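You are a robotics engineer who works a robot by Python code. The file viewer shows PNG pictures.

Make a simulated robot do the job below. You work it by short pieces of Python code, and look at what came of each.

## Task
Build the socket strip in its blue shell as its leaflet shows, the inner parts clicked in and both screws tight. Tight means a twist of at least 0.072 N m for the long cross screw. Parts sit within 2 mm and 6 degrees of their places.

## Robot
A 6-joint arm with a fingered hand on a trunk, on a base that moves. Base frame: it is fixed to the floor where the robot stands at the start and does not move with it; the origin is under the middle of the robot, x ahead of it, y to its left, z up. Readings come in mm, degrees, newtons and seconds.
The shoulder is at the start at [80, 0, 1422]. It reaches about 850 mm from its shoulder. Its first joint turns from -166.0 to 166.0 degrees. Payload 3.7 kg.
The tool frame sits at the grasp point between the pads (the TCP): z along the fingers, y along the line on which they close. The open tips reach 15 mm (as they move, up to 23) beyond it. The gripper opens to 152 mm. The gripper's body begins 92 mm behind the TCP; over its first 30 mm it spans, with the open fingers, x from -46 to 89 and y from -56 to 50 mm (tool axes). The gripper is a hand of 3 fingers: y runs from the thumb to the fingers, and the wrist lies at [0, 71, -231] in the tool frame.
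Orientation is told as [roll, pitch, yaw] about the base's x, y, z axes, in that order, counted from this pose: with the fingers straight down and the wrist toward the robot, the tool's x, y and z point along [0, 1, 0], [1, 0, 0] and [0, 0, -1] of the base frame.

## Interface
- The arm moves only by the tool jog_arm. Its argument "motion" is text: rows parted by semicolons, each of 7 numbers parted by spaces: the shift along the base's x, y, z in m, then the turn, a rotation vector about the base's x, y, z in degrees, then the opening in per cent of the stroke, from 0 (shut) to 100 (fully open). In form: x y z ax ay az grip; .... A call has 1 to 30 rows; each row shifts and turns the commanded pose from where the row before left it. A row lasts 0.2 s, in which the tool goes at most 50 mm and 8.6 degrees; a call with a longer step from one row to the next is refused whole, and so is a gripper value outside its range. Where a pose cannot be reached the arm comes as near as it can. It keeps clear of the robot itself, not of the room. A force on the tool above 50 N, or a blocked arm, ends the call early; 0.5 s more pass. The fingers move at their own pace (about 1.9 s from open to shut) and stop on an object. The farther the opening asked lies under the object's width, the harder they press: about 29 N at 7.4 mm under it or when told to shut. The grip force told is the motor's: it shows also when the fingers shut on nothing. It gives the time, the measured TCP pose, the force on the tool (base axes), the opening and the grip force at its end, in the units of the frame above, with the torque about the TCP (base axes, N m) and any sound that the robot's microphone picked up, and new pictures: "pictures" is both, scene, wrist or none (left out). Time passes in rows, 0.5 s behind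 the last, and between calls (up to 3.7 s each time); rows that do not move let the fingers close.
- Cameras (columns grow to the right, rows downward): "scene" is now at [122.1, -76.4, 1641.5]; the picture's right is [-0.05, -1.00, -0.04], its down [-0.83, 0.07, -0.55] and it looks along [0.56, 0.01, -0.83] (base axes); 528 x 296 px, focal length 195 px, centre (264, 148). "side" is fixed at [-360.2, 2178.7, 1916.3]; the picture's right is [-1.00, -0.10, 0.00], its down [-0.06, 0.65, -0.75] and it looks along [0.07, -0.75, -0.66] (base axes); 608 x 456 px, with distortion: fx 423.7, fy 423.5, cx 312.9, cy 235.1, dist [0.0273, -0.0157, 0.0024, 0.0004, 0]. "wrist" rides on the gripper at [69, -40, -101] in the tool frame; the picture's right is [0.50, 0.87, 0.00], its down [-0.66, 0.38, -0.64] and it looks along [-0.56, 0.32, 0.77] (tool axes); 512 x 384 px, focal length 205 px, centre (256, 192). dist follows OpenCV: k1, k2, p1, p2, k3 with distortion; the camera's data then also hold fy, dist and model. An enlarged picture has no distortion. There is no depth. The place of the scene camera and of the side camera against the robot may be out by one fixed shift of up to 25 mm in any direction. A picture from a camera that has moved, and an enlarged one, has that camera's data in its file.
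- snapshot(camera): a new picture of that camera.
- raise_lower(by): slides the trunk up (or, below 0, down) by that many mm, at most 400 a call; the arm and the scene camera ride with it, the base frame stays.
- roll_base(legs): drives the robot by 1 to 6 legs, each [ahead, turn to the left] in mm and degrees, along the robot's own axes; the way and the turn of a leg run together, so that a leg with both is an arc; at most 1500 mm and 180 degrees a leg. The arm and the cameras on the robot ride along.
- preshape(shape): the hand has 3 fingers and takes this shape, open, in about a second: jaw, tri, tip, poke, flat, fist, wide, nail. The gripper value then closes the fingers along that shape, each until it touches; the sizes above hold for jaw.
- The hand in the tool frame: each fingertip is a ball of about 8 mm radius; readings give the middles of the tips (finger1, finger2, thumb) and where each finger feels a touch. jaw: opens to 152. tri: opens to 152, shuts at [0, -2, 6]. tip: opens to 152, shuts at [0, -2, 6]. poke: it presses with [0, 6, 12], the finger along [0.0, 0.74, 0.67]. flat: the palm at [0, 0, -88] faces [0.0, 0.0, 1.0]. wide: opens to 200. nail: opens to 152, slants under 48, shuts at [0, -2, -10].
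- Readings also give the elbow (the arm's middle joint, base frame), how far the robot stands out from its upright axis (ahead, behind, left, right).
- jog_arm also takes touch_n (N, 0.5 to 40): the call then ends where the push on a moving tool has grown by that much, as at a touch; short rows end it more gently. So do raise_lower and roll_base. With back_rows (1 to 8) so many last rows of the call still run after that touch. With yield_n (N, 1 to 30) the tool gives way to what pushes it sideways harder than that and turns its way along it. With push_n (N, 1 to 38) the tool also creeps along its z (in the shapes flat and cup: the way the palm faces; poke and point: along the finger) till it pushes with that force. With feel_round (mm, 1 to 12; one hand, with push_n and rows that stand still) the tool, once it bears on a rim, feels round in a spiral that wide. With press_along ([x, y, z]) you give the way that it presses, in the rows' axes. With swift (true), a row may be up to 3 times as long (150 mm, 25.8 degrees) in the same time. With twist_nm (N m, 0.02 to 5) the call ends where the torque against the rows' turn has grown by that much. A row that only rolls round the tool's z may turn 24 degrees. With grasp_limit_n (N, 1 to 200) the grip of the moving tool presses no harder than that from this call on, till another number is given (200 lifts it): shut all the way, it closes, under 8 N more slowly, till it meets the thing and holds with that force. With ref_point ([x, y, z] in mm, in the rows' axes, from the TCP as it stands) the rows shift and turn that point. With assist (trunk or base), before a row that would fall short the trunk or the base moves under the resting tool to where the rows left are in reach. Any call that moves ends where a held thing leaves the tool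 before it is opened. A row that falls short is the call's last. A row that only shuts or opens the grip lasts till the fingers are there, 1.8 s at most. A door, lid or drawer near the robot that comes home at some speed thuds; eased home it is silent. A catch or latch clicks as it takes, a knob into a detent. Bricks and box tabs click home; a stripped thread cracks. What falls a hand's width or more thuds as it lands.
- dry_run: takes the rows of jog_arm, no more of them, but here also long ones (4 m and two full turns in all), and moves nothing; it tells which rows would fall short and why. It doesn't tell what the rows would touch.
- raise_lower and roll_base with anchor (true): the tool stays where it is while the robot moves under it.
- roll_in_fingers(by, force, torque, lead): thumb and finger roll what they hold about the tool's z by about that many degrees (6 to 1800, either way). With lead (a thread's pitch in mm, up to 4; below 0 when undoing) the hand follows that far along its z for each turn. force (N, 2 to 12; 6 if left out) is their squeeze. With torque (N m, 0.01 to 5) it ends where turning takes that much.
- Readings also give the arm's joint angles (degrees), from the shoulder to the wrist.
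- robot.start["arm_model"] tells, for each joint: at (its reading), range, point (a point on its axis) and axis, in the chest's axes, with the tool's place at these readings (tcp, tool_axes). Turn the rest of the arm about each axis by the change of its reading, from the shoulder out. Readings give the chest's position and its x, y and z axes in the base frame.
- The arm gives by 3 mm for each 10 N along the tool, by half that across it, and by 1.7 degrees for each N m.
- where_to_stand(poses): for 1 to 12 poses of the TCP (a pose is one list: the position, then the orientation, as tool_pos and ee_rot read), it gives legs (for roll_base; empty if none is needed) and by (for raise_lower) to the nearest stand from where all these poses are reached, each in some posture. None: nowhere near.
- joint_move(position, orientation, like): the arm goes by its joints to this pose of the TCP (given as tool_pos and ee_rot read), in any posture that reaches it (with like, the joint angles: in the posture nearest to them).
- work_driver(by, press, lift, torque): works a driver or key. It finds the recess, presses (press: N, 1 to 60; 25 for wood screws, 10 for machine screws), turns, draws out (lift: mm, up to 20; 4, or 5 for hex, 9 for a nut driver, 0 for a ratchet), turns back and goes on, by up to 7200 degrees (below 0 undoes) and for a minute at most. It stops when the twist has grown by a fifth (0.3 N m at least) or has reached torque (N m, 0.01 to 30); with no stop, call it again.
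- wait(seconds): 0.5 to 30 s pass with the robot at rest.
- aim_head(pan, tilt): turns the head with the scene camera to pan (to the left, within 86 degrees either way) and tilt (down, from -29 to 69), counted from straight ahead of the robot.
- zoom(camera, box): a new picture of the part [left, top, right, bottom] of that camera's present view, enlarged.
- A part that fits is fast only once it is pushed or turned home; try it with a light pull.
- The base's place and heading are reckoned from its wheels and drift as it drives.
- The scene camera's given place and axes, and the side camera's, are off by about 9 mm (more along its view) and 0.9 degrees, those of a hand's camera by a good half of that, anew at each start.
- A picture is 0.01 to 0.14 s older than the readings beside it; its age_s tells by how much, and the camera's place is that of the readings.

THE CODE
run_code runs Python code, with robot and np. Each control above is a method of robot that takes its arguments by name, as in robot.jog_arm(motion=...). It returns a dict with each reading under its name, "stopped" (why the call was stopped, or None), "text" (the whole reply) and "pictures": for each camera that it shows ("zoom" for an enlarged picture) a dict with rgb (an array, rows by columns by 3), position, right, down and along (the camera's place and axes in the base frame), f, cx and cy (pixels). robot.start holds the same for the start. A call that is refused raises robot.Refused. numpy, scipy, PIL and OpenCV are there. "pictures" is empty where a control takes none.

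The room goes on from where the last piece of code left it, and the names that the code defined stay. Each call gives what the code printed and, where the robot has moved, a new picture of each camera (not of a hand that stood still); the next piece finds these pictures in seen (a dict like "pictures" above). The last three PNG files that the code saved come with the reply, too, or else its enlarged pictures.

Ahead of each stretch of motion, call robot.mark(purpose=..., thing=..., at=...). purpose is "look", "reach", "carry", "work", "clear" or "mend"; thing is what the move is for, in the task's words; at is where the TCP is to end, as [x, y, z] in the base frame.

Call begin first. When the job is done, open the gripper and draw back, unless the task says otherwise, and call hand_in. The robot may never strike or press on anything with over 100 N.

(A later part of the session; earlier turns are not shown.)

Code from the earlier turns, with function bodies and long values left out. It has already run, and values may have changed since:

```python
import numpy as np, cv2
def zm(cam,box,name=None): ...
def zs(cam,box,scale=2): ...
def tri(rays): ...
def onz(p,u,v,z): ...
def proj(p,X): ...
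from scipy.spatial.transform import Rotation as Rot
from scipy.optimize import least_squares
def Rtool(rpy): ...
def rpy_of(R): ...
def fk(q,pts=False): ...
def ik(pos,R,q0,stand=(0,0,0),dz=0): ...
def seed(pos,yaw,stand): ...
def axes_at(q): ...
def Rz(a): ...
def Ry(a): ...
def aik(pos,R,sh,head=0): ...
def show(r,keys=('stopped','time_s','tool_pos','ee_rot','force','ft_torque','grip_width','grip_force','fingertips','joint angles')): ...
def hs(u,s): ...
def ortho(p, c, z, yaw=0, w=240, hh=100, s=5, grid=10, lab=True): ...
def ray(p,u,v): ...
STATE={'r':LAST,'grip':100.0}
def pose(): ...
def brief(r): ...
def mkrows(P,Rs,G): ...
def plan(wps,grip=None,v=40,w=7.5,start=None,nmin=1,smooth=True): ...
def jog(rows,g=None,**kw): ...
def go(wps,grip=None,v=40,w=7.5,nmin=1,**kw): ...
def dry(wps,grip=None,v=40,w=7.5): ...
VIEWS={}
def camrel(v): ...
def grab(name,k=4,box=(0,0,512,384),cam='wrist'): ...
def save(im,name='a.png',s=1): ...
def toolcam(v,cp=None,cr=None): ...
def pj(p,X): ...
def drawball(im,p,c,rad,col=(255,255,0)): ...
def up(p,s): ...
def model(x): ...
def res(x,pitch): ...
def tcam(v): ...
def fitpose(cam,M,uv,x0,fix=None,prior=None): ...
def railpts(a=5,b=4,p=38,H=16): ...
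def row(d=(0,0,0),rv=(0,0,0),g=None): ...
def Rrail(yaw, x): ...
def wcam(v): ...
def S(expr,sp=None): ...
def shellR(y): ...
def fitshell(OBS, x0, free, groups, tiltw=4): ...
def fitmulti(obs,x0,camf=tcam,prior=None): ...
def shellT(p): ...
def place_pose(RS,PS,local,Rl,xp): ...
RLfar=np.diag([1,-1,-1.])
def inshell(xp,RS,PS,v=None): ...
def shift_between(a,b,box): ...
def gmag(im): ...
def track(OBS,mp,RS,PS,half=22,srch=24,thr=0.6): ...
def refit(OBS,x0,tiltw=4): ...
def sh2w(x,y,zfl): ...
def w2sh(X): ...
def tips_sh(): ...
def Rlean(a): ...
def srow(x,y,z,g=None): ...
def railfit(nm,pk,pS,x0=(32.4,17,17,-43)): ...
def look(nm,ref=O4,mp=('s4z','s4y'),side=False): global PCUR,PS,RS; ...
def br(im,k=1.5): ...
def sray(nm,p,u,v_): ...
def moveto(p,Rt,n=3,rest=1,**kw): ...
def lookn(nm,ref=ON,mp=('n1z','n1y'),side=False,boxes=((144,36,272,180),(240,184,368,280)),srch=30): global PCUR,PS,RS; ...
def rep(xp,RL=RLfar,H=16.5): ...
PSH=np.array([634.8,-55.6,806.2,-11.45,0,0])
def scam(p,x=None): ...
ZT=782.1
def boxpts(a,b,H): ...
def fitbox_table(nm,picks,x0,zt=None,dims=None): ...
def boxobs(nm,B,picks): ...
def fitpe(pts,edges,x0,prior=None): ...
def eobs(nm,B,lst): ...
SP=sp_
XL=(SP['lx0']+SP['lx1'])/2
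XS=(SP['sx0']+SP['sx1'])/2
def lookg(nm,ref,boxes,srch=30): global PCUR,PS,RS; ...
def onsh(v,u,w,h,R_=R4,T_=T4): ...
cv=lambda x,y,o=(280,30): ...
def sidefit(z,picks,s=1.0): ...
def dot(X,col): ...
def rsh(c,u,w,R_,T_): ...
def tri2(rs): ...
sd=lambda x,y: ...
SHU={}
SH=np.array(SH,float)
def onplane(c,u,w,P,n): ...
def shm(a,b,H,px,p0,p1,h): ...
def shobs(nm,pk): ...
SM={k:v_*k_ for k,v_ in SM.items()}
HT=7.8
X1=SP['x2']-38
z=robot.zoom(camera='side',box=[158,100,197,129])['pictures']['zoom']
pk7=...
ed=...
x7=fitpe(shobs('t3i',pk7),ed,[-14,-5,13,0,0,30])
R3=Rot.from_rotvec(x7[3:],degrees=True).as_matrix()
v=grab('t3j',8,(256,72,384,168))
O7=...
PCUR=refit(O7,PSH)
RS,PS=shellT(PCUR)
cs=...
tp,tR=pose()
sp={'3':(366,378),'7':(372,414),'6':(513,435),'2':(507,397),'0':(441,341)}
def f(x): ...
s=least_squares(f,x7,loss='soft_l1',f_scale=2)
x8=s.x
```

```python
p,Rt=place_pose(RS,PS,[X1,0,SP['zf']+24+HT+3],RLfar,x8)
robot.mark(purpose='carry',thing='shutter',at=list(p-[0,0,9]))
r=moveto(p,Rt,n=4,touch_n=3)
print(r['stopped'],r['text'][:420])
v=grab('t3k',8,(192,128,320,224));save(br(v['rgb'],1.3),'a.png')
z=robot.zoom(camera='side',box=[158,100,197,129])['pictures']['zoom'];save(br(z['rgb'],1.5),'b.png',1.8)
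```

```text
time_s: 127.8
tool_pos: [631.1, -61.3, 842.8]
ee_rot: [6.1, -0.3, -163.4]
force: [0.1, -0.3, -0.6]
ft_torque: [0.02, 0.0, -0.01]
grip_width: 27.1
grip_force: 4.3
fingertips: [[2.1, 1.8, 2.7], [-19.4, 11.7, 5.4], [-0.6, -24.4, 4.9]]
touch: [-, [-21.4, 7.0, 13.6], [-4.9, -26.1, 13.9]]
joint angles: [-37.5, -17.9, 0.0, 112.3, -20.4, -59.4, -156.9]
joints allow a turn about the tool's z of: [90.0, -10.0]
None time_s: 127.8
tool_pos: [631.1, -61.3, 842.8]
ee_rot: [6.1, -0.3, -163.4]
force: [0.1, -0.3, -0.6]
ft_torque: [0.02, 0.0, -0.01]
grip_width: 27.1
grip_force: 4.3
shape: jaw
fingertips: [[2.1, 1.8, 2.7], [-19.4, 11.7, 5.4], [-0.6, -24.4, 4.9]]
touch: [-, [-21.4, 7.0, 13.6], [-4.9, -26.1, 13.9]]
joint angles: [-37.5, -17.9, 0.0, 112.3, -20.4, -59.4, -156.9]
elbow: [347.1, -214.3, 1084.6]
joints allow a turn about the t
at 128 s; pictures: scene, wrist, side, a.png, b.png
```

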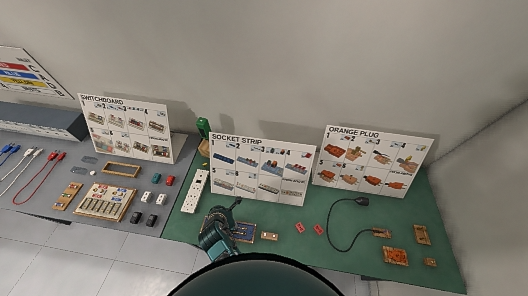

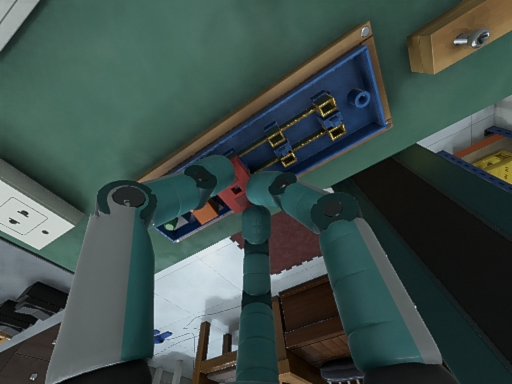

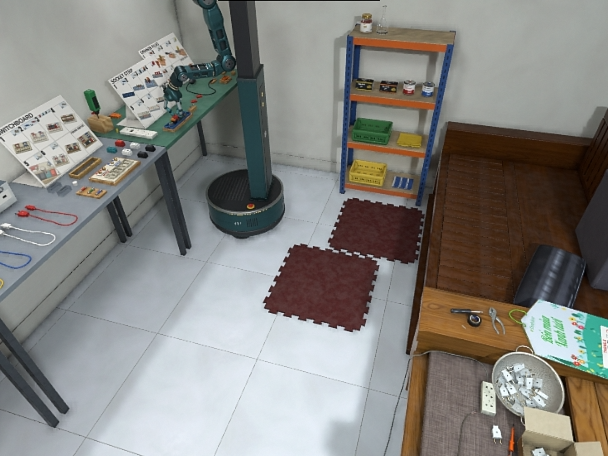

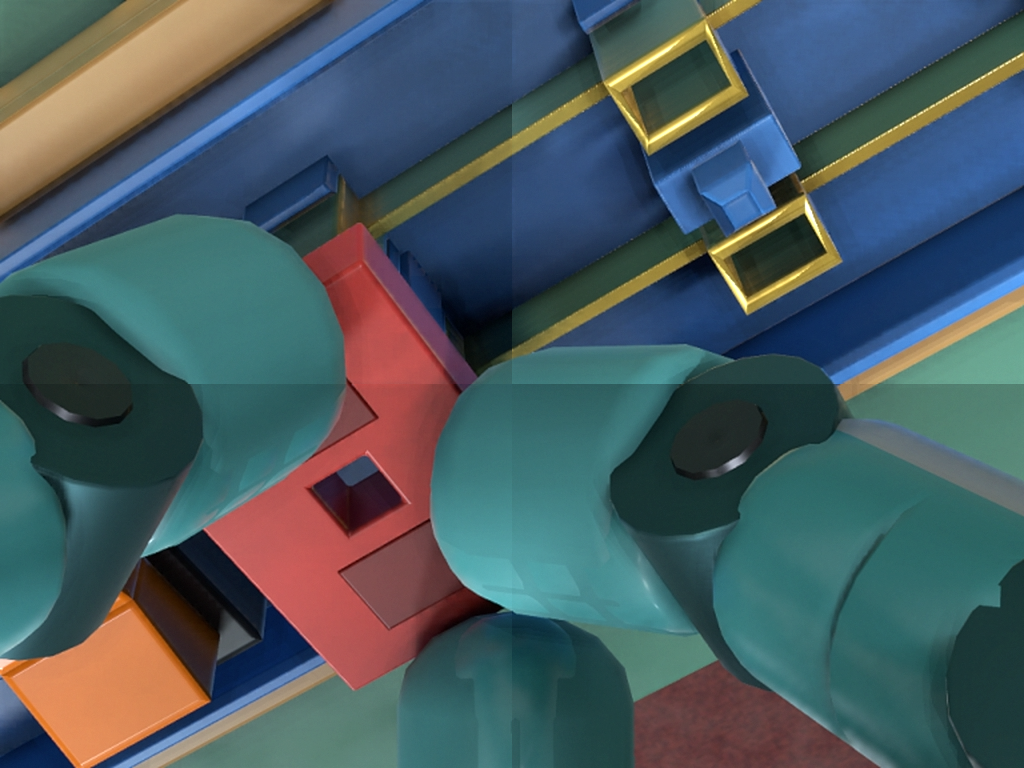

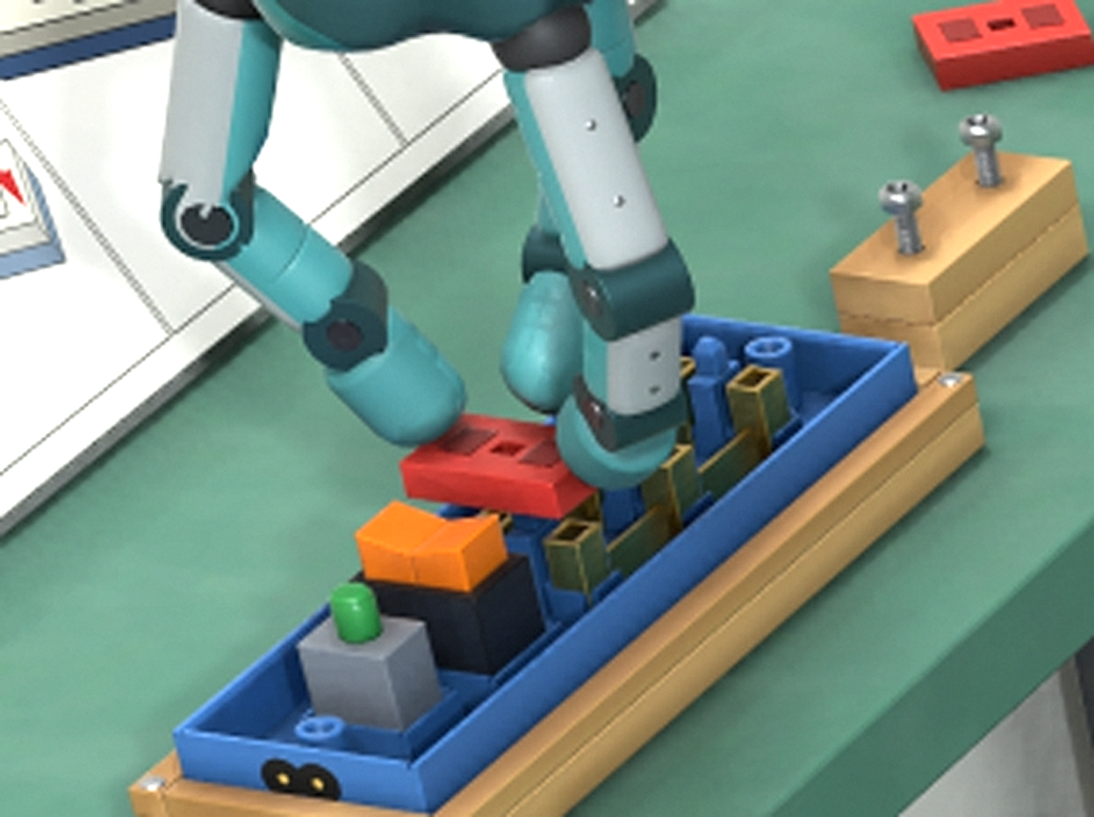

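```python
O8=[('t3k',e,u,v_) for e,u,v_ in [('x2-5,5.5,zf+16.5',647,156),('x2-5,13.5,zf+16.5',603,85),('x2+5,13.5,zf+16.5',707,18),('x2+5,5.5,zf+16.5',747,93),('x2+5,-5.5,zf+16.5',806,193),('x2+5,-13.5,zf+16.5',842,262),('x2-5,-13.5,zf+16.5',747,315),('x2-5,-5.5,zf+16.5',707,250),('x2-38+tl,to,zf',327,154),('x2-38-tl,to,zf',246,208),('x2+pa,-pb,zs',802,168),('XS+8,-12,zf+33.2',210,702),('XS-8,-12,zf+33.2',80,766),('XS+11,-15,zf+23.3',261,639)]]
PCUR=refit(O8,PCUR);RS,PS=shellT(PCUR)
SIDEP=[('-L,W,0',(174,735)),('-L,-W,0',(417,766)),('L,W,0',(680,314)),('L,-W,0',(908,344)),('x2-43,-13.5,zf+16.5',(579,547)),('x2-43,-5.5,zf+16.5',(543,541)),('x2-33,-13.5,zf+16.5',(605,524)),('x2+43,-13.5,zf+16.5',(784,371))]
cs=sidefit(z,SIDEP,1.8)
def joint(nm,pk,ed,sp,x0,cs,ws=1.5):
    v=VIEWS[nm];tp,tR=v['tp'],v['tR'];c=tcam(v)
    def f(x):
        R=Rot.from_rotvec(x[3:6],degrees=True).as_matrix();e=[]
        for k,uv in pk.items(): e+=list(pj(c,R@SM[k]+x[:3])-uv)
        for A_,B_,u,v_ in ed:
            a,b=pj(c,np.array([SM[A_],SM[B_]])@R.T+x[:3]);t=(b-a)/np.linalg.norm(b-a);e.append(t[0]*(v_-a[1])-t[1]*(u-a[0]))
        for k,uv in sp.items(): e+=list(((pj(cs,tp+tR@(R@SM[k]+x[:3]))+0.5)*1.8-0.5-uv)*ws)
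        return np.array(e)
    s=least_squares(f,x0,loss='soft_l1',f_scale=2);print(s.x,s.fun.round(1));return s.x
pk8={'0':(363,261),'4':(360,222),'2':(355,690),'n+i':(378,417),'f-i':(337,572),'f-o':(388,630),'h+-':(369,450),'h--':(305,488),'h-+':(350,537),'h++':(411,503)}
ed8=[('3','2',204,530),('1','2',420,653),('0','1',459,396),('4','5',475,375),('4','7',303,256)]
xa=joint('t3k',pk8,ed8,{},x8,cs);rep(xa,H=HT)
xb_=joint('t3k',pk8,ed8,{'3':(400,463),'7':(406,499),'6':(557,516),'2':(551,480),'0':(466,413)},x8,cs);rep(xb_,H=HT)
```

```text
shell [633.91 -55.45 807.04 -11.4   -0.21   0.01] n 14 rms 1.42 med 0.73
[ -0.28  -0.6   -0.61  -7.48  15.34 -10.62] [ 0.3 -0.4 -0.3  0.7 -0.5  0.2  0.7 -0.2 -0.1 -0.9  1.  -0.  -1.   0.4 -0.2  0.2]
[-13.18  -7.83  13.    -0.23  -7.88  28.3 ] [-1.   1.2  0.4 -0.6 -1.2  1.4  0.6 -1.   0.7 -1.7  0.6 -2.4 -2.5  3.3  2.3  0.4 -1.2 -0.8 -3.9 -0.6 -0.8  1.6  4.   0.5  1.5]
part [-7.61 -0.25 21.42] turn [ 0.48  2.21 -0.26] foot [-7.91 -0.18 26.11]
[-12.4   -8.18  11.92  -1.15  -7.57  28.33] [-1.1 -1.6  1.7 -3.1 -2.   4.4  0.4 -1.6 -0.1 -0.5  0.2  0.1 -2.8  3.2  1.3  0.2 -1.8  0.1 -3.9  0.4 -1.7  4.4  4.6  2.  -0.2 -1.  -0.9  2.2 -1.6
  5.5  2.4  2.7  3.  -0.6 -0.6]
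part [-7.19  0.38 22.58] turn [-0.33  1.69 -0.33] foot [-7.42  0.33 27.26]
at 128 s; pictures: none, as the robot has not moved
```

```python
robot.mark(purpose='work',thing='shutter',at=list(pose()[0]-[0,0,9]))
r=jog([srow(1.0,-0.1,-0.3),srow(0.7,-0.05,-0.7)]+[srow(0,0,-1.5)]*6+[row()],touch_n=2.5)
print(r['stopped'],r['text'][:420])
v=grab('t3l',8,(192,128,320,224));save(br(v['rgb'],1.3),'a.png')
z=robot.zoom(camera='side',box=[158,100,197,129])['pictures']['zoom'];save(br(z['rgb'],1.5),'b.png',1.8)
```

```text
time_s: 129.8
tool_pos: [630.9, -63.3, 831.4]
ee_rot: [6.1, -0.2, -163.4]
force: [0.1, 0.0, 1.0]
ft_torque: [-0.01, -0.05, -0.01]
grip_width: 27.1
grip_force: 4.7
fingertips: [[2.1, 1.8, 2.7], [-19.4, 11.7, 5.4], [-0.6, -24.4, 4.9]]
touch: [-, [-20.4, 7.1, 12.9], [-4.0, -24.8, 13.7]]
joint angles: [-37.2, -18.0, 0.0, 110.3, -20.7, -57.2, -156.3]
joints allow a turn about the tool's z of: [90.0, -10.0]
heard: snap
None time_s: 129.8
tool_pos: [630.9, -63.3, 831.4]
ee_rot: [6.1, -0.2, -163.4]
force: [0.1, 0.0, 1.0]
ft_torque: [-0.01, -0.05, -0.01]
grip_width: 27.1
grip_force: 4.7
shape: jaw
fingertips: [[2.1, 1.8, 2.7], [-19.4, 11.7, 5.4], [-0.6, -24.4, 4.9]]
touch: [-, [-20.4, 7.1, 12.9], [-4.0, -24.8, 13.7]]
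joint angles: [-37.2, -18.0, 0.0, 110.3, -20.7, -57.2, -156.3]
elbow: [347.2, -214.6, 1087.3]
joints allow a turn about the
at 130 s; pictures: scene, wrist, side, a.png, b.png
```

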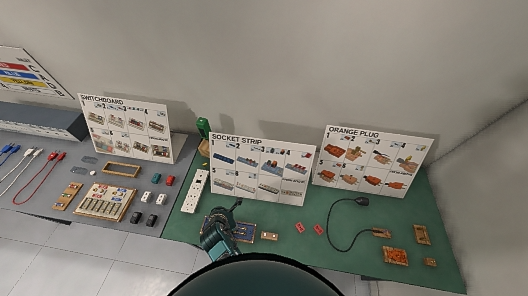

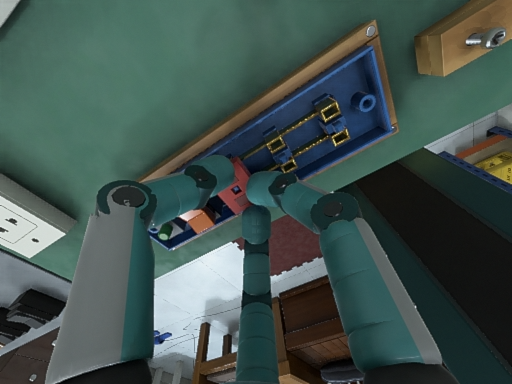

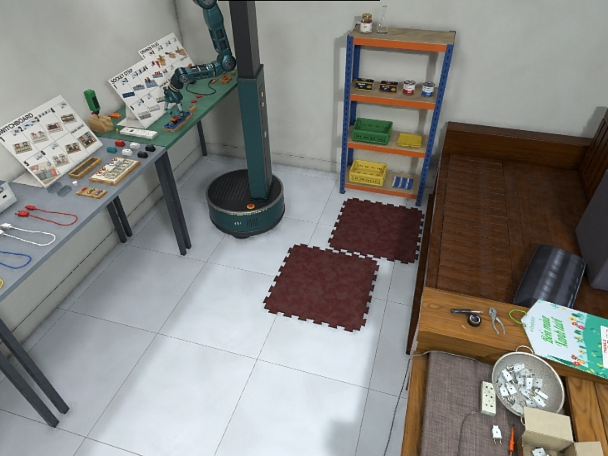

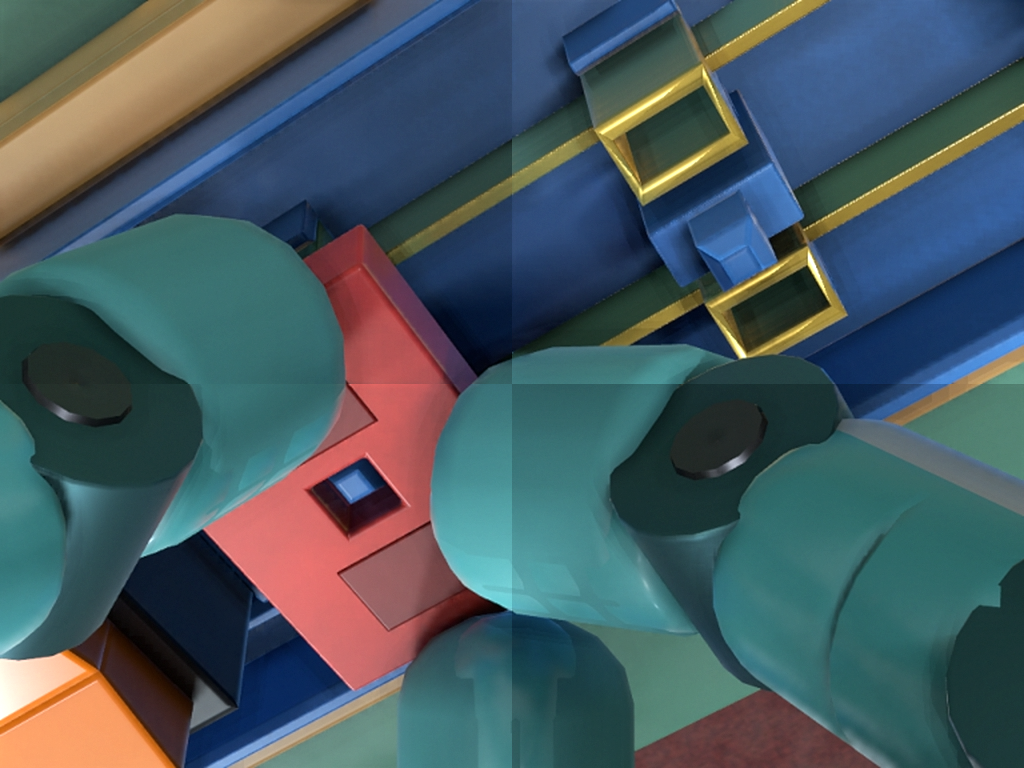

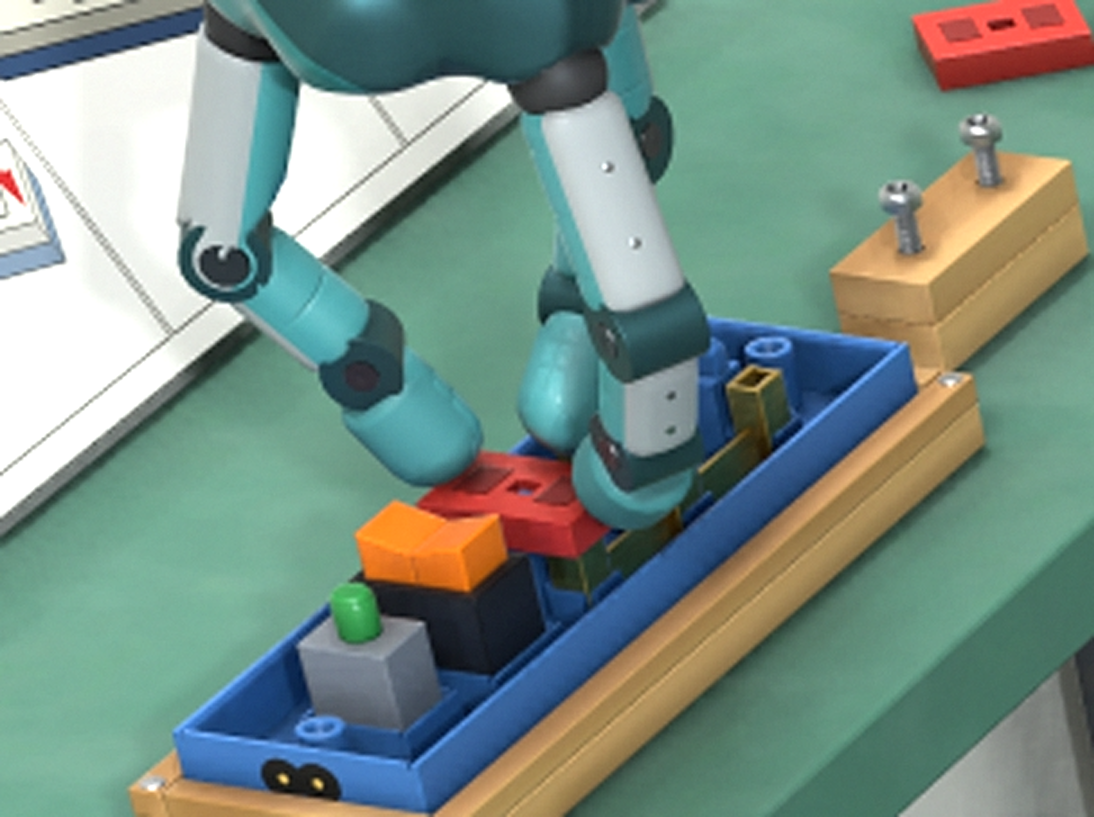

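```python
r=jog([srow(0,0,-1.0)]*3+[row()],touch_n=5)
print(r['stopped'],r['text'][:420])
def xpinch(tilt,r_=27.3,az=30):
    Rp=Rot.from_euler('ZY',[az,-tilt],degrees=True)
    a=np.radians(az);mid=np.array([-0.5*r_*np.cos(a),-0.5*r_*np.sin(a),6.0])
    return np.r_[mid+Rp.apply([0,0,0.5]),Rp.as_rotvec(degrees=True)]
def pick_pose(c,yaw,xp):
    Rw=Rtool([0,0,yaw]);Rt=Rw@Rot.from_rotvec(xp[3:],degrees=True).as_matrix().T
    return np.array(c)-Rt@xp[:3],Rt
xp=xpinch(15);print(xp)
for k in(0,1):
    p,Rt=place_pose(RS,PS,[SP['x2']+38*k,0,SP['zf']+16.7+HT],RLfar,xp);q,m=aik(p,Rt,SH);print('post',k+2,p,rpy_of(Rt),q.round(0),m)
for k in '12':
    p,Rt=pick_pose(np.r_[SHU[k][0][:2],ZT+HT],SHU[k][1],xp);q,m=aik(p,Rt,SH);print('pick',k,p,rpy_of(Rt),q.round(0),m)
print(tips_sh())
```

```text
time_s: 131.1
tool_pos: [631.5, -62.5, 830.9]
ee_rot: [6.1, 0.1, -163.3]
force: [-0.5, -0.1, 0.8]
ft_torque: [0.01, 0.0, -0.01]
grip_width: 27.2
grip_force: 9.6
fingertips: [[-3.6, -2.8, -0.4], [-21.1, 12.2, 4.5], [-0.6, -24.4, 4.9]]
touch: [-, [-21.0, 6.7, 13.6], [-3.6, -25.0, 13.3]]
joint angles: [-37.1, -18.2, 0.0, 110.2, -20.7, -56.7, -156.2]
joints allow a turn about the tool's z of: [90.0, -10.0]
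stopped in row 4: the force on the tool changed by as much as was asked; the commanded pose now lies on the row's line, as far along as the tool got
stopped in row 4: the force on the tool changed by as much as was asked; the commanded pose now lies on the row's line, as far along as the tool got time_s: 131.1
tool_pos: [631.5, -62.5, 830.9]
ee_rot: [6.1, 0.1, -163.3]
force: [-0.5, -0.1, 0.8]
ft_torque: [0.01, 0.0, -0.01]
grip_width: 27.2
grip_force: 9.6
shape: jaw
fingertips: [[-3.6, -2.8, -0.4], [-21.1, 12.2, 4.5], [-0.6, -24.4, 4.9]]
touch: [-, [-21.0, 6.7, 13.6], [-3.6, -25.0, 13.3]]
joint angles: [-37.1, -18.2, 0.0, 110.2, -20.7, -56.7, -156.2]
elbow: [346.9, -217.8, 1085.2]
joints allow a turn about the
[-11.93  -6.89   6.48   3.93 -14.65  29.83]
post 2 [625.24 -98.38 829.05] [  13.27   -7.51 -162.28] [ -34.  -16.    0.  109.  -21.  -65. -164.] 7.533010526895538
post 3 [ 617.73 -135.63  829.19] [  13.27   -7.51 -162.28] [ -26.  -21.    0.  112.  -17.  -61. -173.] -1.2780854635888375
pick 1 [ 624.84 -344.66  799.73] [13.06 -7.44 59.28] [ 30.   6.   0.  80. -33. -97. -95.] 17.87861055516592
pick 2 [ 613.06 -421.94  799.73] [13.06 -7.44 65.23] [  40.   11.    0.   73.  -35.  -86. -108.] 28.75280028546929
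[[  2.97  -0.2   36.35]
 [ -4.89 -21.37  29.63]
 [ -4.1   20.53  31.45]]
at 131 s; pictures: scene, wrist, side
```

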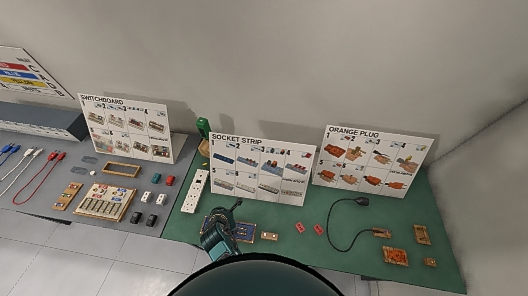

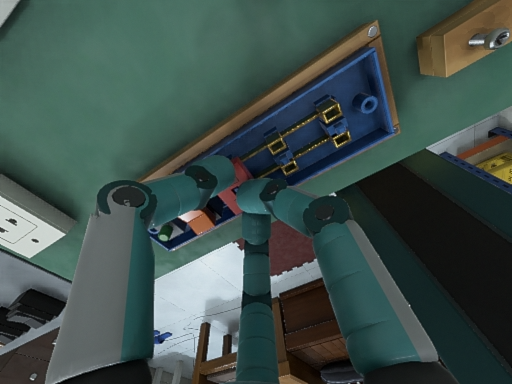

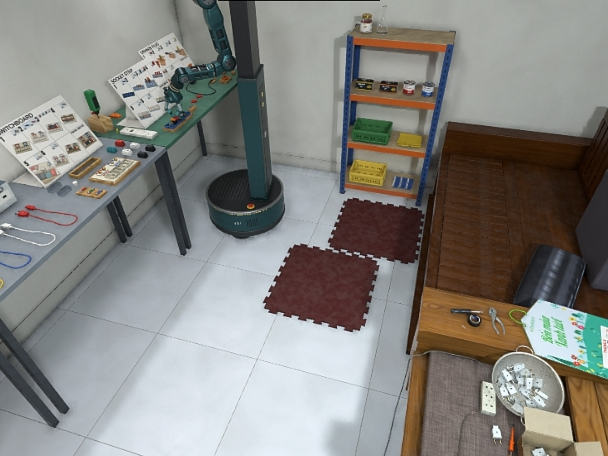

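```python
xp=xpinch(20)
for k in(0,1):
    p,Rt=place_pose(RS,PS,[SP['x2']+38*k,0,SP['zf']+16.7+HT],RLfar,xp);q,m=aik(p,Rt,SH);print('post',k+2,p,rpy_of(Rt),q.round(0),m)
g1,R1=pick_pose(np.r_[SHU['1'][0][:2],ZT+HT],SHU['1'][1],xp);print(g1,rpy_of(R1),aik(g1,R1,SH))
tp,tR=pose();e0=rpy_of(tR);e1=rpy_of(R1)
wps=[(tp+[0,0,28],e0),((660,-200,868),[(e0[0]+e1[0])/2,(e0[1]+e1[1])/2,130]),(g1+[3,12,45],e1+[0,0,8]),(g1+[0,0,20],e1)]
rows,Y,g=plan(wps,35,30,8.2)
print([round(aik(y[:3],Rtool(y[3:]),SH)[1]) for y in Y],len(rows))
print(robot.dry_run(motion='; '.join(rows))['text'])
```

```text
post 2 [625.41 -97.54 830.02] [  17.7    -9.92 -162.96] [ -38.  -14.    0.  106.  -25.  -70. -162.] 9.624115534166606
post 3 [ 617.9  -134.79  830.16] [  17.7    -9.92 -162.96] [ -31.  -18.    0.  110.  -22.  -66. -169.] 2.686785065294515
[ 625.28 -345.4   800.71] [17.5  -9.85 58.61] (array([ 31.31,   9.28,   0.  ,  75.03, -30.91, -98.49, -98.37]), np.float64(16.505897646470146))
[16, 15, 17, 22, 27, 30, 33, 33, 29, 26, 23, 21, 19, 17, 15, 13, 12, 10, 11, 13] 19
every row is in reach
fingertips at the last pose, as now bent (base frame): [[628.0, -351.0, 820.0], [649.0, -345.0, 813.0], [612.0, -365.0, 812.0]]
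at 131 s; pictures: scene, wrist, side
```

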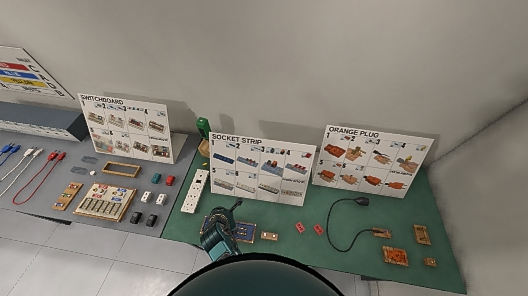

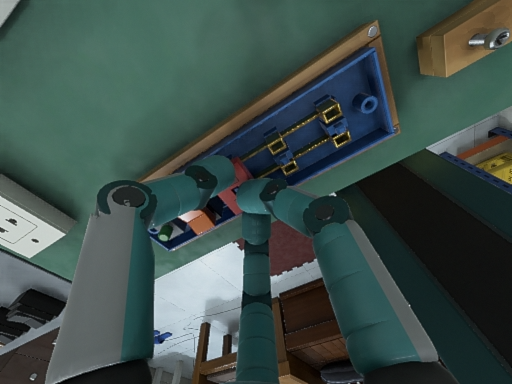

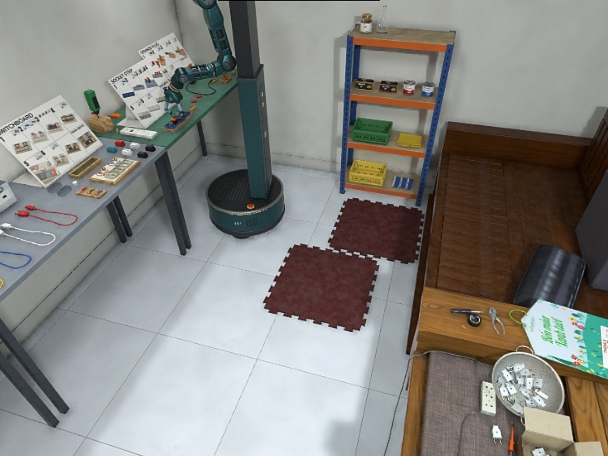

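```python
robot.mark(purpose='clear',thing='shutter',at=list(tp+[0,0,28]))
r=jog([row(g=32)])
print(r['text'][:300])
rows,Y,g=plan(wps,32,30,8.2)
robot.mark(purpose='reach',thing='shutter',at=list(g1))
r=jog(rows)
print(r['stopped'],r['text'][:330])
v=grab('t1a',8,(192,120,320,216));save(br(v['rgb'],1.2),'a.png')
z=robot.zoom(camera='side',box=[158,100,197,129])['pictures']['zoom'];save(br(z['rgb'],1.5),'b.png',1.8)
```

```text
time_s: 132.4
tool_pos: [631.7, -62.5, 830.6]
ee_rot: [6.1, 0.1, -163.4]
force: [0.3, -0.6, 0.0]
mean force: [-0.07, 0.15, 0.1]
ft_torque: [-0.04, -0.02, -0.01]
grip_width: 47.5
grip_force: 0.0
fingertips: [[27.9, 16.3, 6.0], [-29.4, 16.4, 6.3], [-0.5, -31.6, 6.1]]
joint angles: [-37.1, -18.1, 0.0, 110.1, -20.7, -56.7, -156.2]
joints allow a turn about the tool's z of: [90.0, -10.0]
time_s: 132.4
tool_pos: [631.7, -62.5, 830.6]
ee_rot: [6.1, 0.1, -163.4]
force: [0.3, -0.6, 0.0]
mean force: [-0.07, 0.15, 0.1]
ft_torque: [-0.04, -0.02, -0.01]
grip_width: 47.5
grip_force: 0.0
shape: jaw
fingertips: [[27.9, 16.3, 6.0], [-29.4, 16.4, 6.3], [-0.5, -31.6, 6.1]]
joint angles: [-37.1, -
time_s: 136.7
tool_pos: [626.9, -346.1, 821.4]
ee_rot: [17.3, -10.2, 58.3]
force: [-0.6, 0.8, 0.0]
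ft_torque: [-0.01, -0.01, 0.02]
grip_width: 47.2
grip_force: 0.1
fingertips: [[27.9, 16.3, 6.0], [-27.8, 15.7, 5.6], [-0.5, -31.6, 6.1]]
joint angles: [31.0, 8.8, 0.0, 80.1, -31.1, -102.4, -100.4]
joints allow a turn about the tool's z of: [20.0, -70.0]
None time_s: 136.7
tool_pos: [626.9, -346.1, 821.4]
ee_rot: [17.3, -10.2, 58.3]
force: [-0.6, 0.8, 0.0]
ft_torque: [-0.01, -0.01, 0.02]
grip_width: 47.2
grip_force: 0.1
shape: jaw
fingertips: [[27.9, 16.3, 6.0], [-27.8, 15.7, 5.6], [-0.5, -31.6, 6.1]]
joint angles: [31.0, 8.8, 0.0, 80.1, -31.1, -102.4, -100.4]
elbow: [480.5, -218.0,
at 137 s; pictures: scene, wrist, side, a.png, b.png
```

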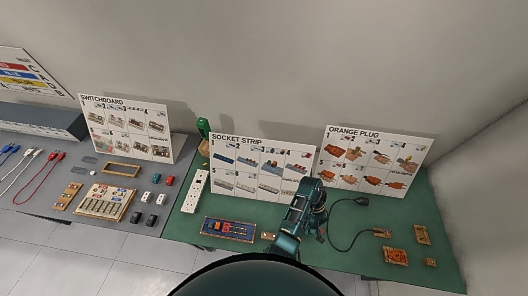

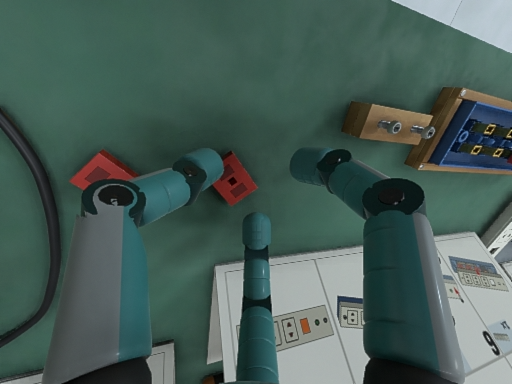

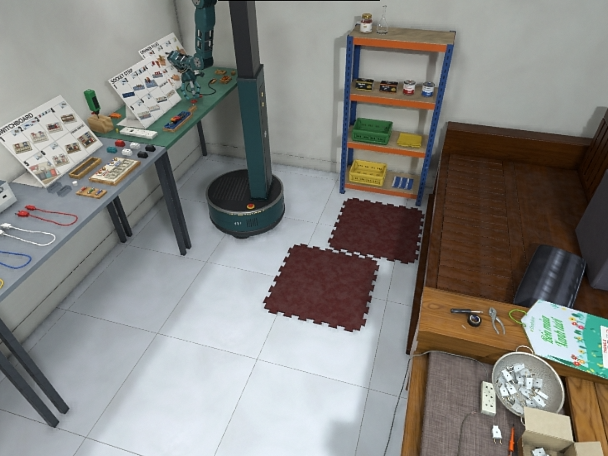

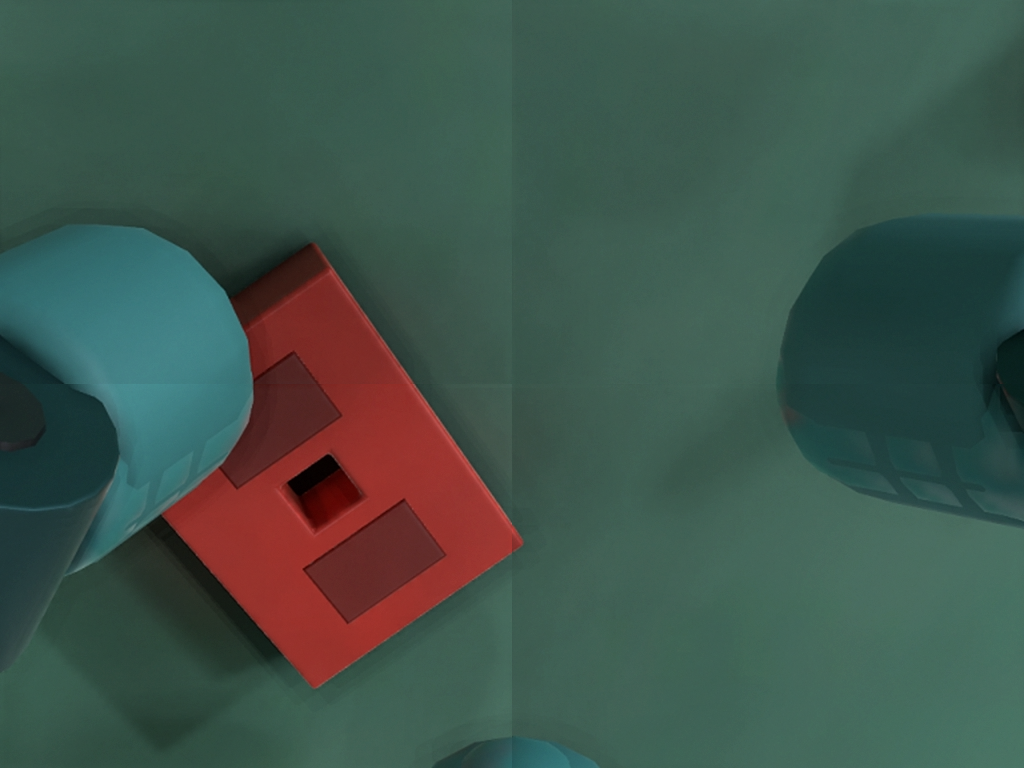

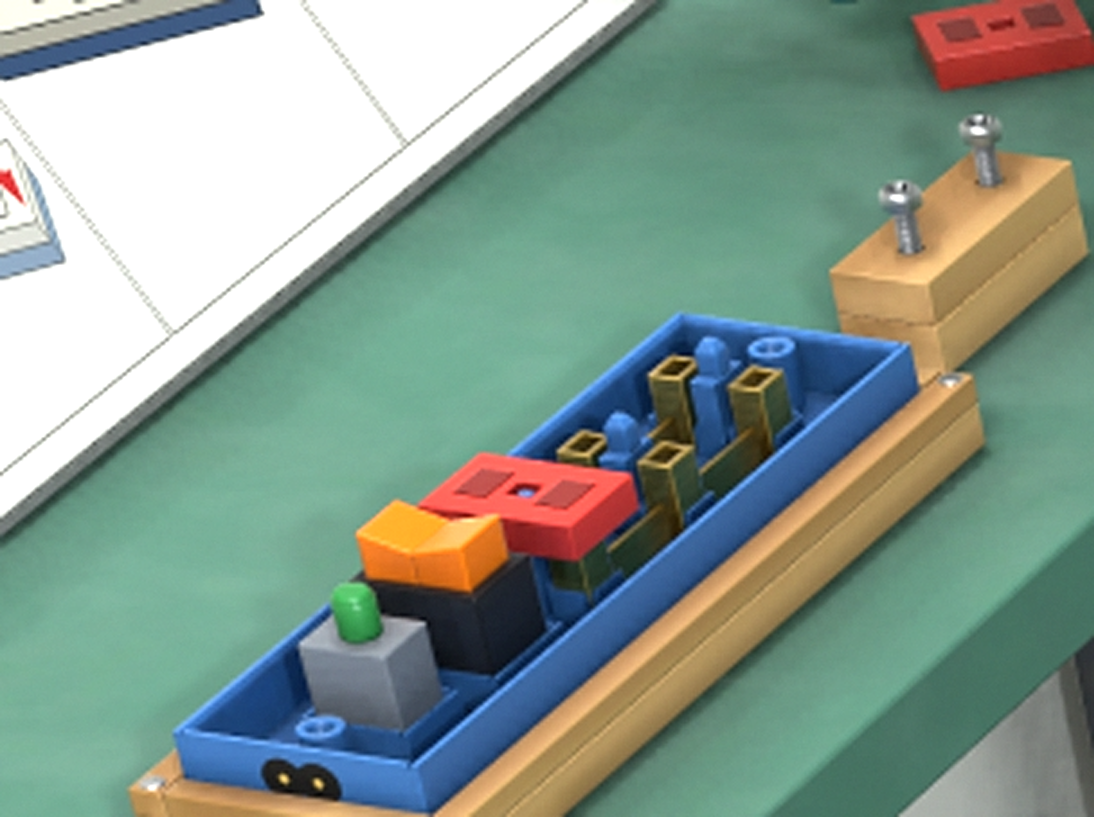

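```python
pk={'0':(333,270),'4':(315,242),'1':(523,544),'2':(316,689),'n+o':(295,351),'n+i':(342,415),'n-i':(236,489),'f+i':(404,498),'f+o':(446,555),'f-o':(347,623),'f-i':(302,569),'h+-':(332,451),'h++':(366,497),'h-+':(316,533),'h--':(281,487)}
def ontable(nm,pk,x0,zfree=False):
    c=wcam(VIEWS[nm])
    def f(x):
        R=Rtool([0,0,x[2]]);return np.concatenate([pj(c,R@SM[k]+[x[0],x[1],x[3] if zfree else ZT+HT])-uv for k,uv in pk.items()])
    s=least_squares(f,list(x0)+([ZT+HT] if zfree else []),loss='soft_l1',f_scale=2);print(s.x,np.abs(s.fun).mean());return s.x
a=ontable('t1a',pk,[630,-354,30]);b=ontable('t1a',pk,[630,-354,30],True)
print(ZT+HT)
```

```text
[ 632.2  -354.99   28.6 ] 1.6062376358174257
[ 633.51 -354.56   28.57  787.37] 0.8168646146979881
789.9
at 137 s; pictures: none, as the robot has not moved
```

```python
g1,R1=pick_pose([632.9,-354.8,788.6],28.6,xp)
tp,tR=pose();d=g1-tp;rv=Rot.from_matrix(R1@tR.T).as_rotvec(degrees=True);print(d,rv)
dz=d[2]+3.5
rows=[row([d[0]*a_,d[1]*a_,dz*b_],rv*a_) for a_,b_ in zip([0.5,0.5,0,0],[0.27,0.28,0.27,0.18])]+[row([0,0,-1.2])]*5+[row()]
r=jog(rows,touch_n=2)
print(r['stopped'],r['text'][:400])
v=grab('t1b',8,(176,128,304,224))
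im=br(v['rgb'],1.3).copy();Rw=Rot.from_rotvec(xp[3:],degrees=True).as_matrix()
for k,M in SM.items():
    u=pj(tcam(v),Rw@M+xp[:3]);cv2.circle(im,(int(round(u[0])),int(round(u[1]))),3,(255,255,0),1)
save(im,'a.png')
```

```text
[  0.84   0.76 -21.99] [-0.2   0.35 -1.18]
time_s: 138.5
tool_pos: [626.2, -345.1, 801.8]
ee_rot: [17.7, -9.7, 57.3]
force: [0.0, -0.7, -0.5]
ft_torque: [-0.03, 0.01, 0.02]
grip_width: 48.5
grip_force: 0.1
fingertips: [[27.9, 16.3, 6.0], [-27.8, 15.7, 5.6], [0.0, -33.1, 5.6]]
touch: [-, -, [-5.6, -34.6, 16.4]]
joint angles: [31.0, 9.7, 0.0, 74.7, -30.7, -99.3, -97.5]
joints allow a turn about the tool's z of: [30.0, -70.0]
stopped in row 7: the force on the tool changed by as much as was asked; the commanded pose now lies on the row's line, as far along as the tool got
stopped in row 7: the force on the tool changed by as much as was asked; the commanded pose now lies on the row's line, as far along as the tool got time_s: 138.5
tool_pos: [626.2, -345.1, 801.8]
ee_rot: [17.7, -9.7, 57.3]
force: [0.0, -0.7, -0.5]
ft_torque: [-0.03, 0.01, 0.02]
grip_width: 48.5
grip_force: 0.1
shape: jaw
fingertips: [[27.9, 16.3, 6.0], [-27.8, 15.7, 5.6], [0.0, -33.1, 5.6]]
touch: [-, -, [-5.6, -34.6, 16.4]]
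joint angles: [31.0, 9.7, 0.0, 74.7, -30.7, -99.3, -97.5]
elbow: [483.4, -222.5, 1093.7]
joints allow a turn about the t
at 139 s; pictures: scene, wrist, side, a.png
```

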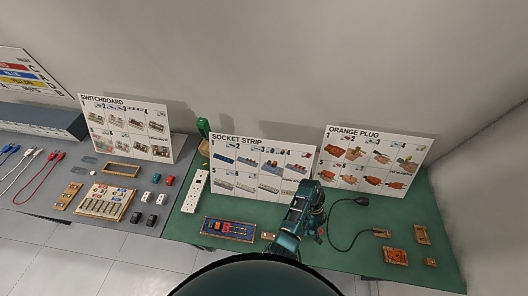

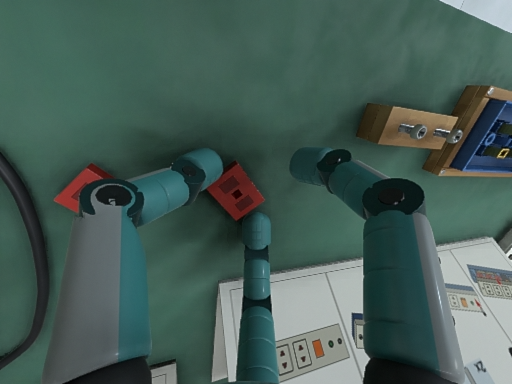

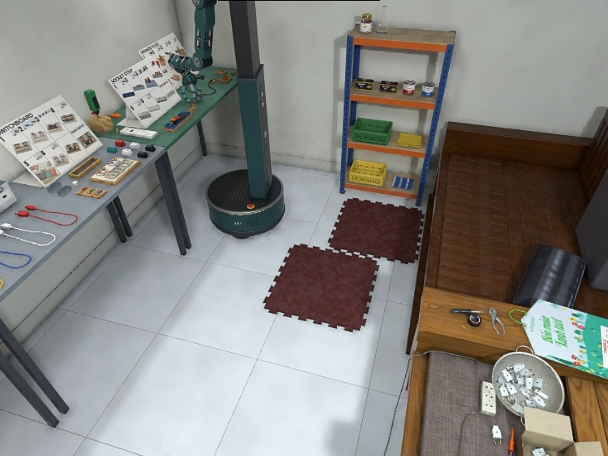

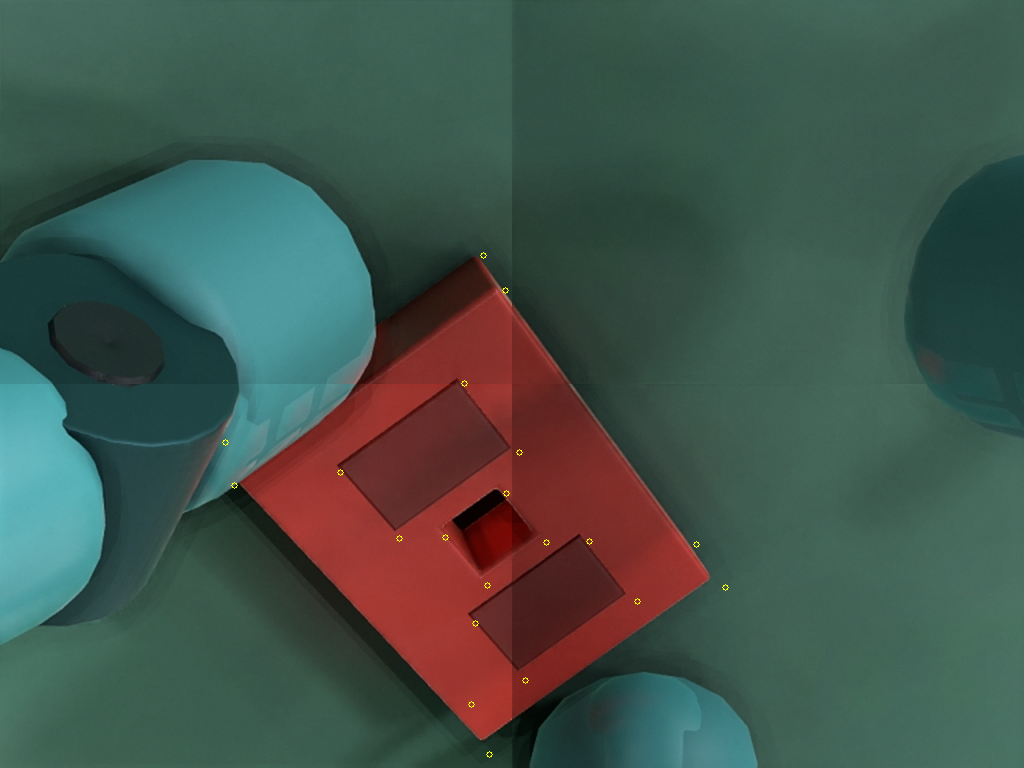

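```python
pk={'0':(498,288),'4':(478,255),'1':(710,578),'2':(482,741),'3':(241,482),'n+o':(458,379),'n+i':(510,447),'n-i':(395,530),'n-o':(338,466),'f+i':(579,534),'f+o':(626,593),'f-o':(518,670),'f-i':(468,614)}
b=ontable('t1b',pk,[630,-354,30],True)
tp,tR=pose()
Rp=Rtool([0,0,b[2]]);c0=np.array([b[0],b[1],b[3]])
for t in STATE['r']['fingertips']+[[-5.6,-34.6,16.4]]: print((Rp.T@(tp+tR@np.array(t)-c0)).round(1))
```

```text
[ 633.11 -354.31   28.69  786.62] 0.9467219153937072
[ 43.8  -1.6 -20.7]
[-1.8 25.8 -4.2]
[ -2.3 -30.3  -4.3]
[ -3.8 -28.9   7.7]
at 139 s; pictures: none, as the robot has not moved
```

```python
piv=tp+tR@[-5.6,-34.6,16.4]
rv=Rp@[2.9,0,0];Rr=Rot.from_rotvec(rv,degrees=True).as_matrix()
d=piv+Rr@(tp-piv)-tp+Rp@[0,1.6,0];print(d,rv)
r=jog([row(d,rv,g=32)]+[row(g=14)]*6,push_n=2,press_along=[0,0,-1],grasp_limit_n=6)
print(r['stopped'],r['text'][:520])
v=grab('t1c',8,(176,128,304,224));save(br(v['rgb'],1.3),'a.png')
```

```text
[ 2.39  1.31 -1.41] [-1.39  2.54  0.  ]
time_s: 140.3
tool_pos: [629.9, -344.2, 802.4]
ee_rot: [18.6, -6.9, 57.0]
force: [0.6, 0.0, 3.3]
mean force: [0.8, -0.21, 4.08]
ft_torque: [-0.03, 0.03, 0.02]
grip_width: 31.7
grip_force: 5.5
fingertips: [[11.9, 7.1, 2.9], [-21.6, 12.6, 4.8], [0.7, -23.2, 5.7]]
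touch: [-, [-20.5, 7.0, 8.5], [-4.4, -24.2, 13.3]]
joint angles: [28.8, 11.2, 0.0, 72.1, -32.8, -100.6, -95.4]
joints allow a turn about the tool's z of: [30.0, -70.0]
None time_s: 140.3
tool_pos: [629.9, -344.2, 802.4]
ee_rot: [18.6, -6.9, 57.0]
force: [0.6, 0.0, 3.3]
mean force: [0.8, -0.21, 4.08]
ft_torque: [-0.03, 0.03, 0.02]
grip_width: 31.7
grip_force: 5.5
shape: jaw
fingertips: [[11.9, 7.1, 2.9], [-21.6, 12.6, 4.8], [0.7, -23.2, 5.7]]
touch: [-, [-20.5, 7.0, 8.5], [-4.4, -24.2, 13.3]]
joint angles: [28.8, 11.2, 0.0, 72.1, -32.8, -100.6, -95.4]
elbow: [492.0, -221.6, 1098.6]
joints allow a turn about the tool's z of: [30.0, -70.0]
trunk travel left (down, up): [-782.0, 58.0]
rob
at 140 s; pictures: scene, wrist, side, a.png
```

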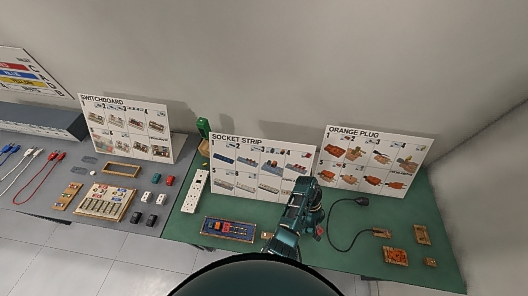

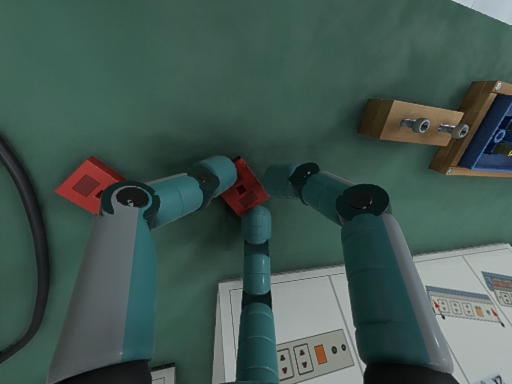

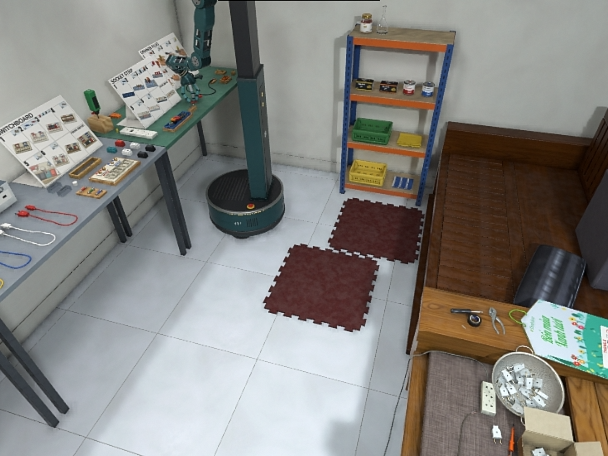

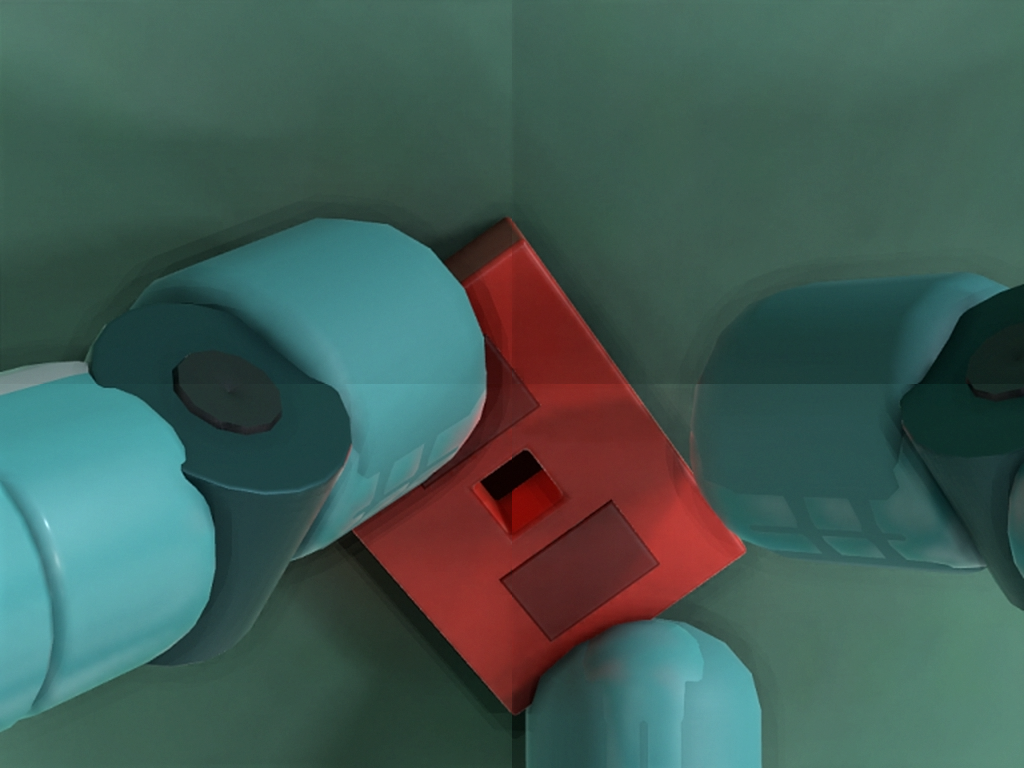

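```python
pk={'0':(526,241),'4':(510,216),'1':(747,552),'2':(515,715),'n+i':(538,406),'n-i':(425,489),'f+i':(612,499),'f+o':(658,564),'f-o':(551,641),'f-i':(499,579),'h+-':(529,447),'h++':(567,496),'h-+':(514,538),'h--':(473,488)}
ed=[('3','2',352,530),('0','3',463,287),('4','7',449,262)]
xc=joint('t1c',pk,ed,{},xp,cs)
Rc=Rot.from_rotvec(xc[3:],degrees=True).as_matrix()
for t in STATE['r']['fingertips']+[[-20.5,7.0,8.5],[-4.4,-24.2,13.3]]: print((Rc.T@(np.array(t)-xc[:3])).round(1))
tp,tR=pose();print(tp+tR@xc[:3],rpy_of(tR@Rc))
z=robot.zoom(camera='side',box=[172,80,211,109])['pictures']['zoom'];save(br(z['rgb'],1.5),'b.png',1.8)
```

```text
[-10.89  -5.59  12.2   -0.38 -20.76  28.74] [-0.1  0.4 -0.7  1.2  0.   0.1 -0.2  0.6  3.2 -0.7  0.2 -0.9 -0.3  0.1  1.5 -1.2 -0.9 -1.1  0.6 -0.4  0.2 -0.2  1.9  2.5 -3.   1.6 -2.9  0.8  1.5
 -0.3 -1.1]
[ 21.4   1.3 -17.5]
[-2.6 21.7 -4.8]
[ -1.1 -20.3  -8.6]
[-3.1 15.9 -1.2]
[ -3.1 -19.5   0.3]
[ 633.26 -350.84  786.8 ] [-0.2  -2.62 28.63]
at 140 s; pictures: b.png
```

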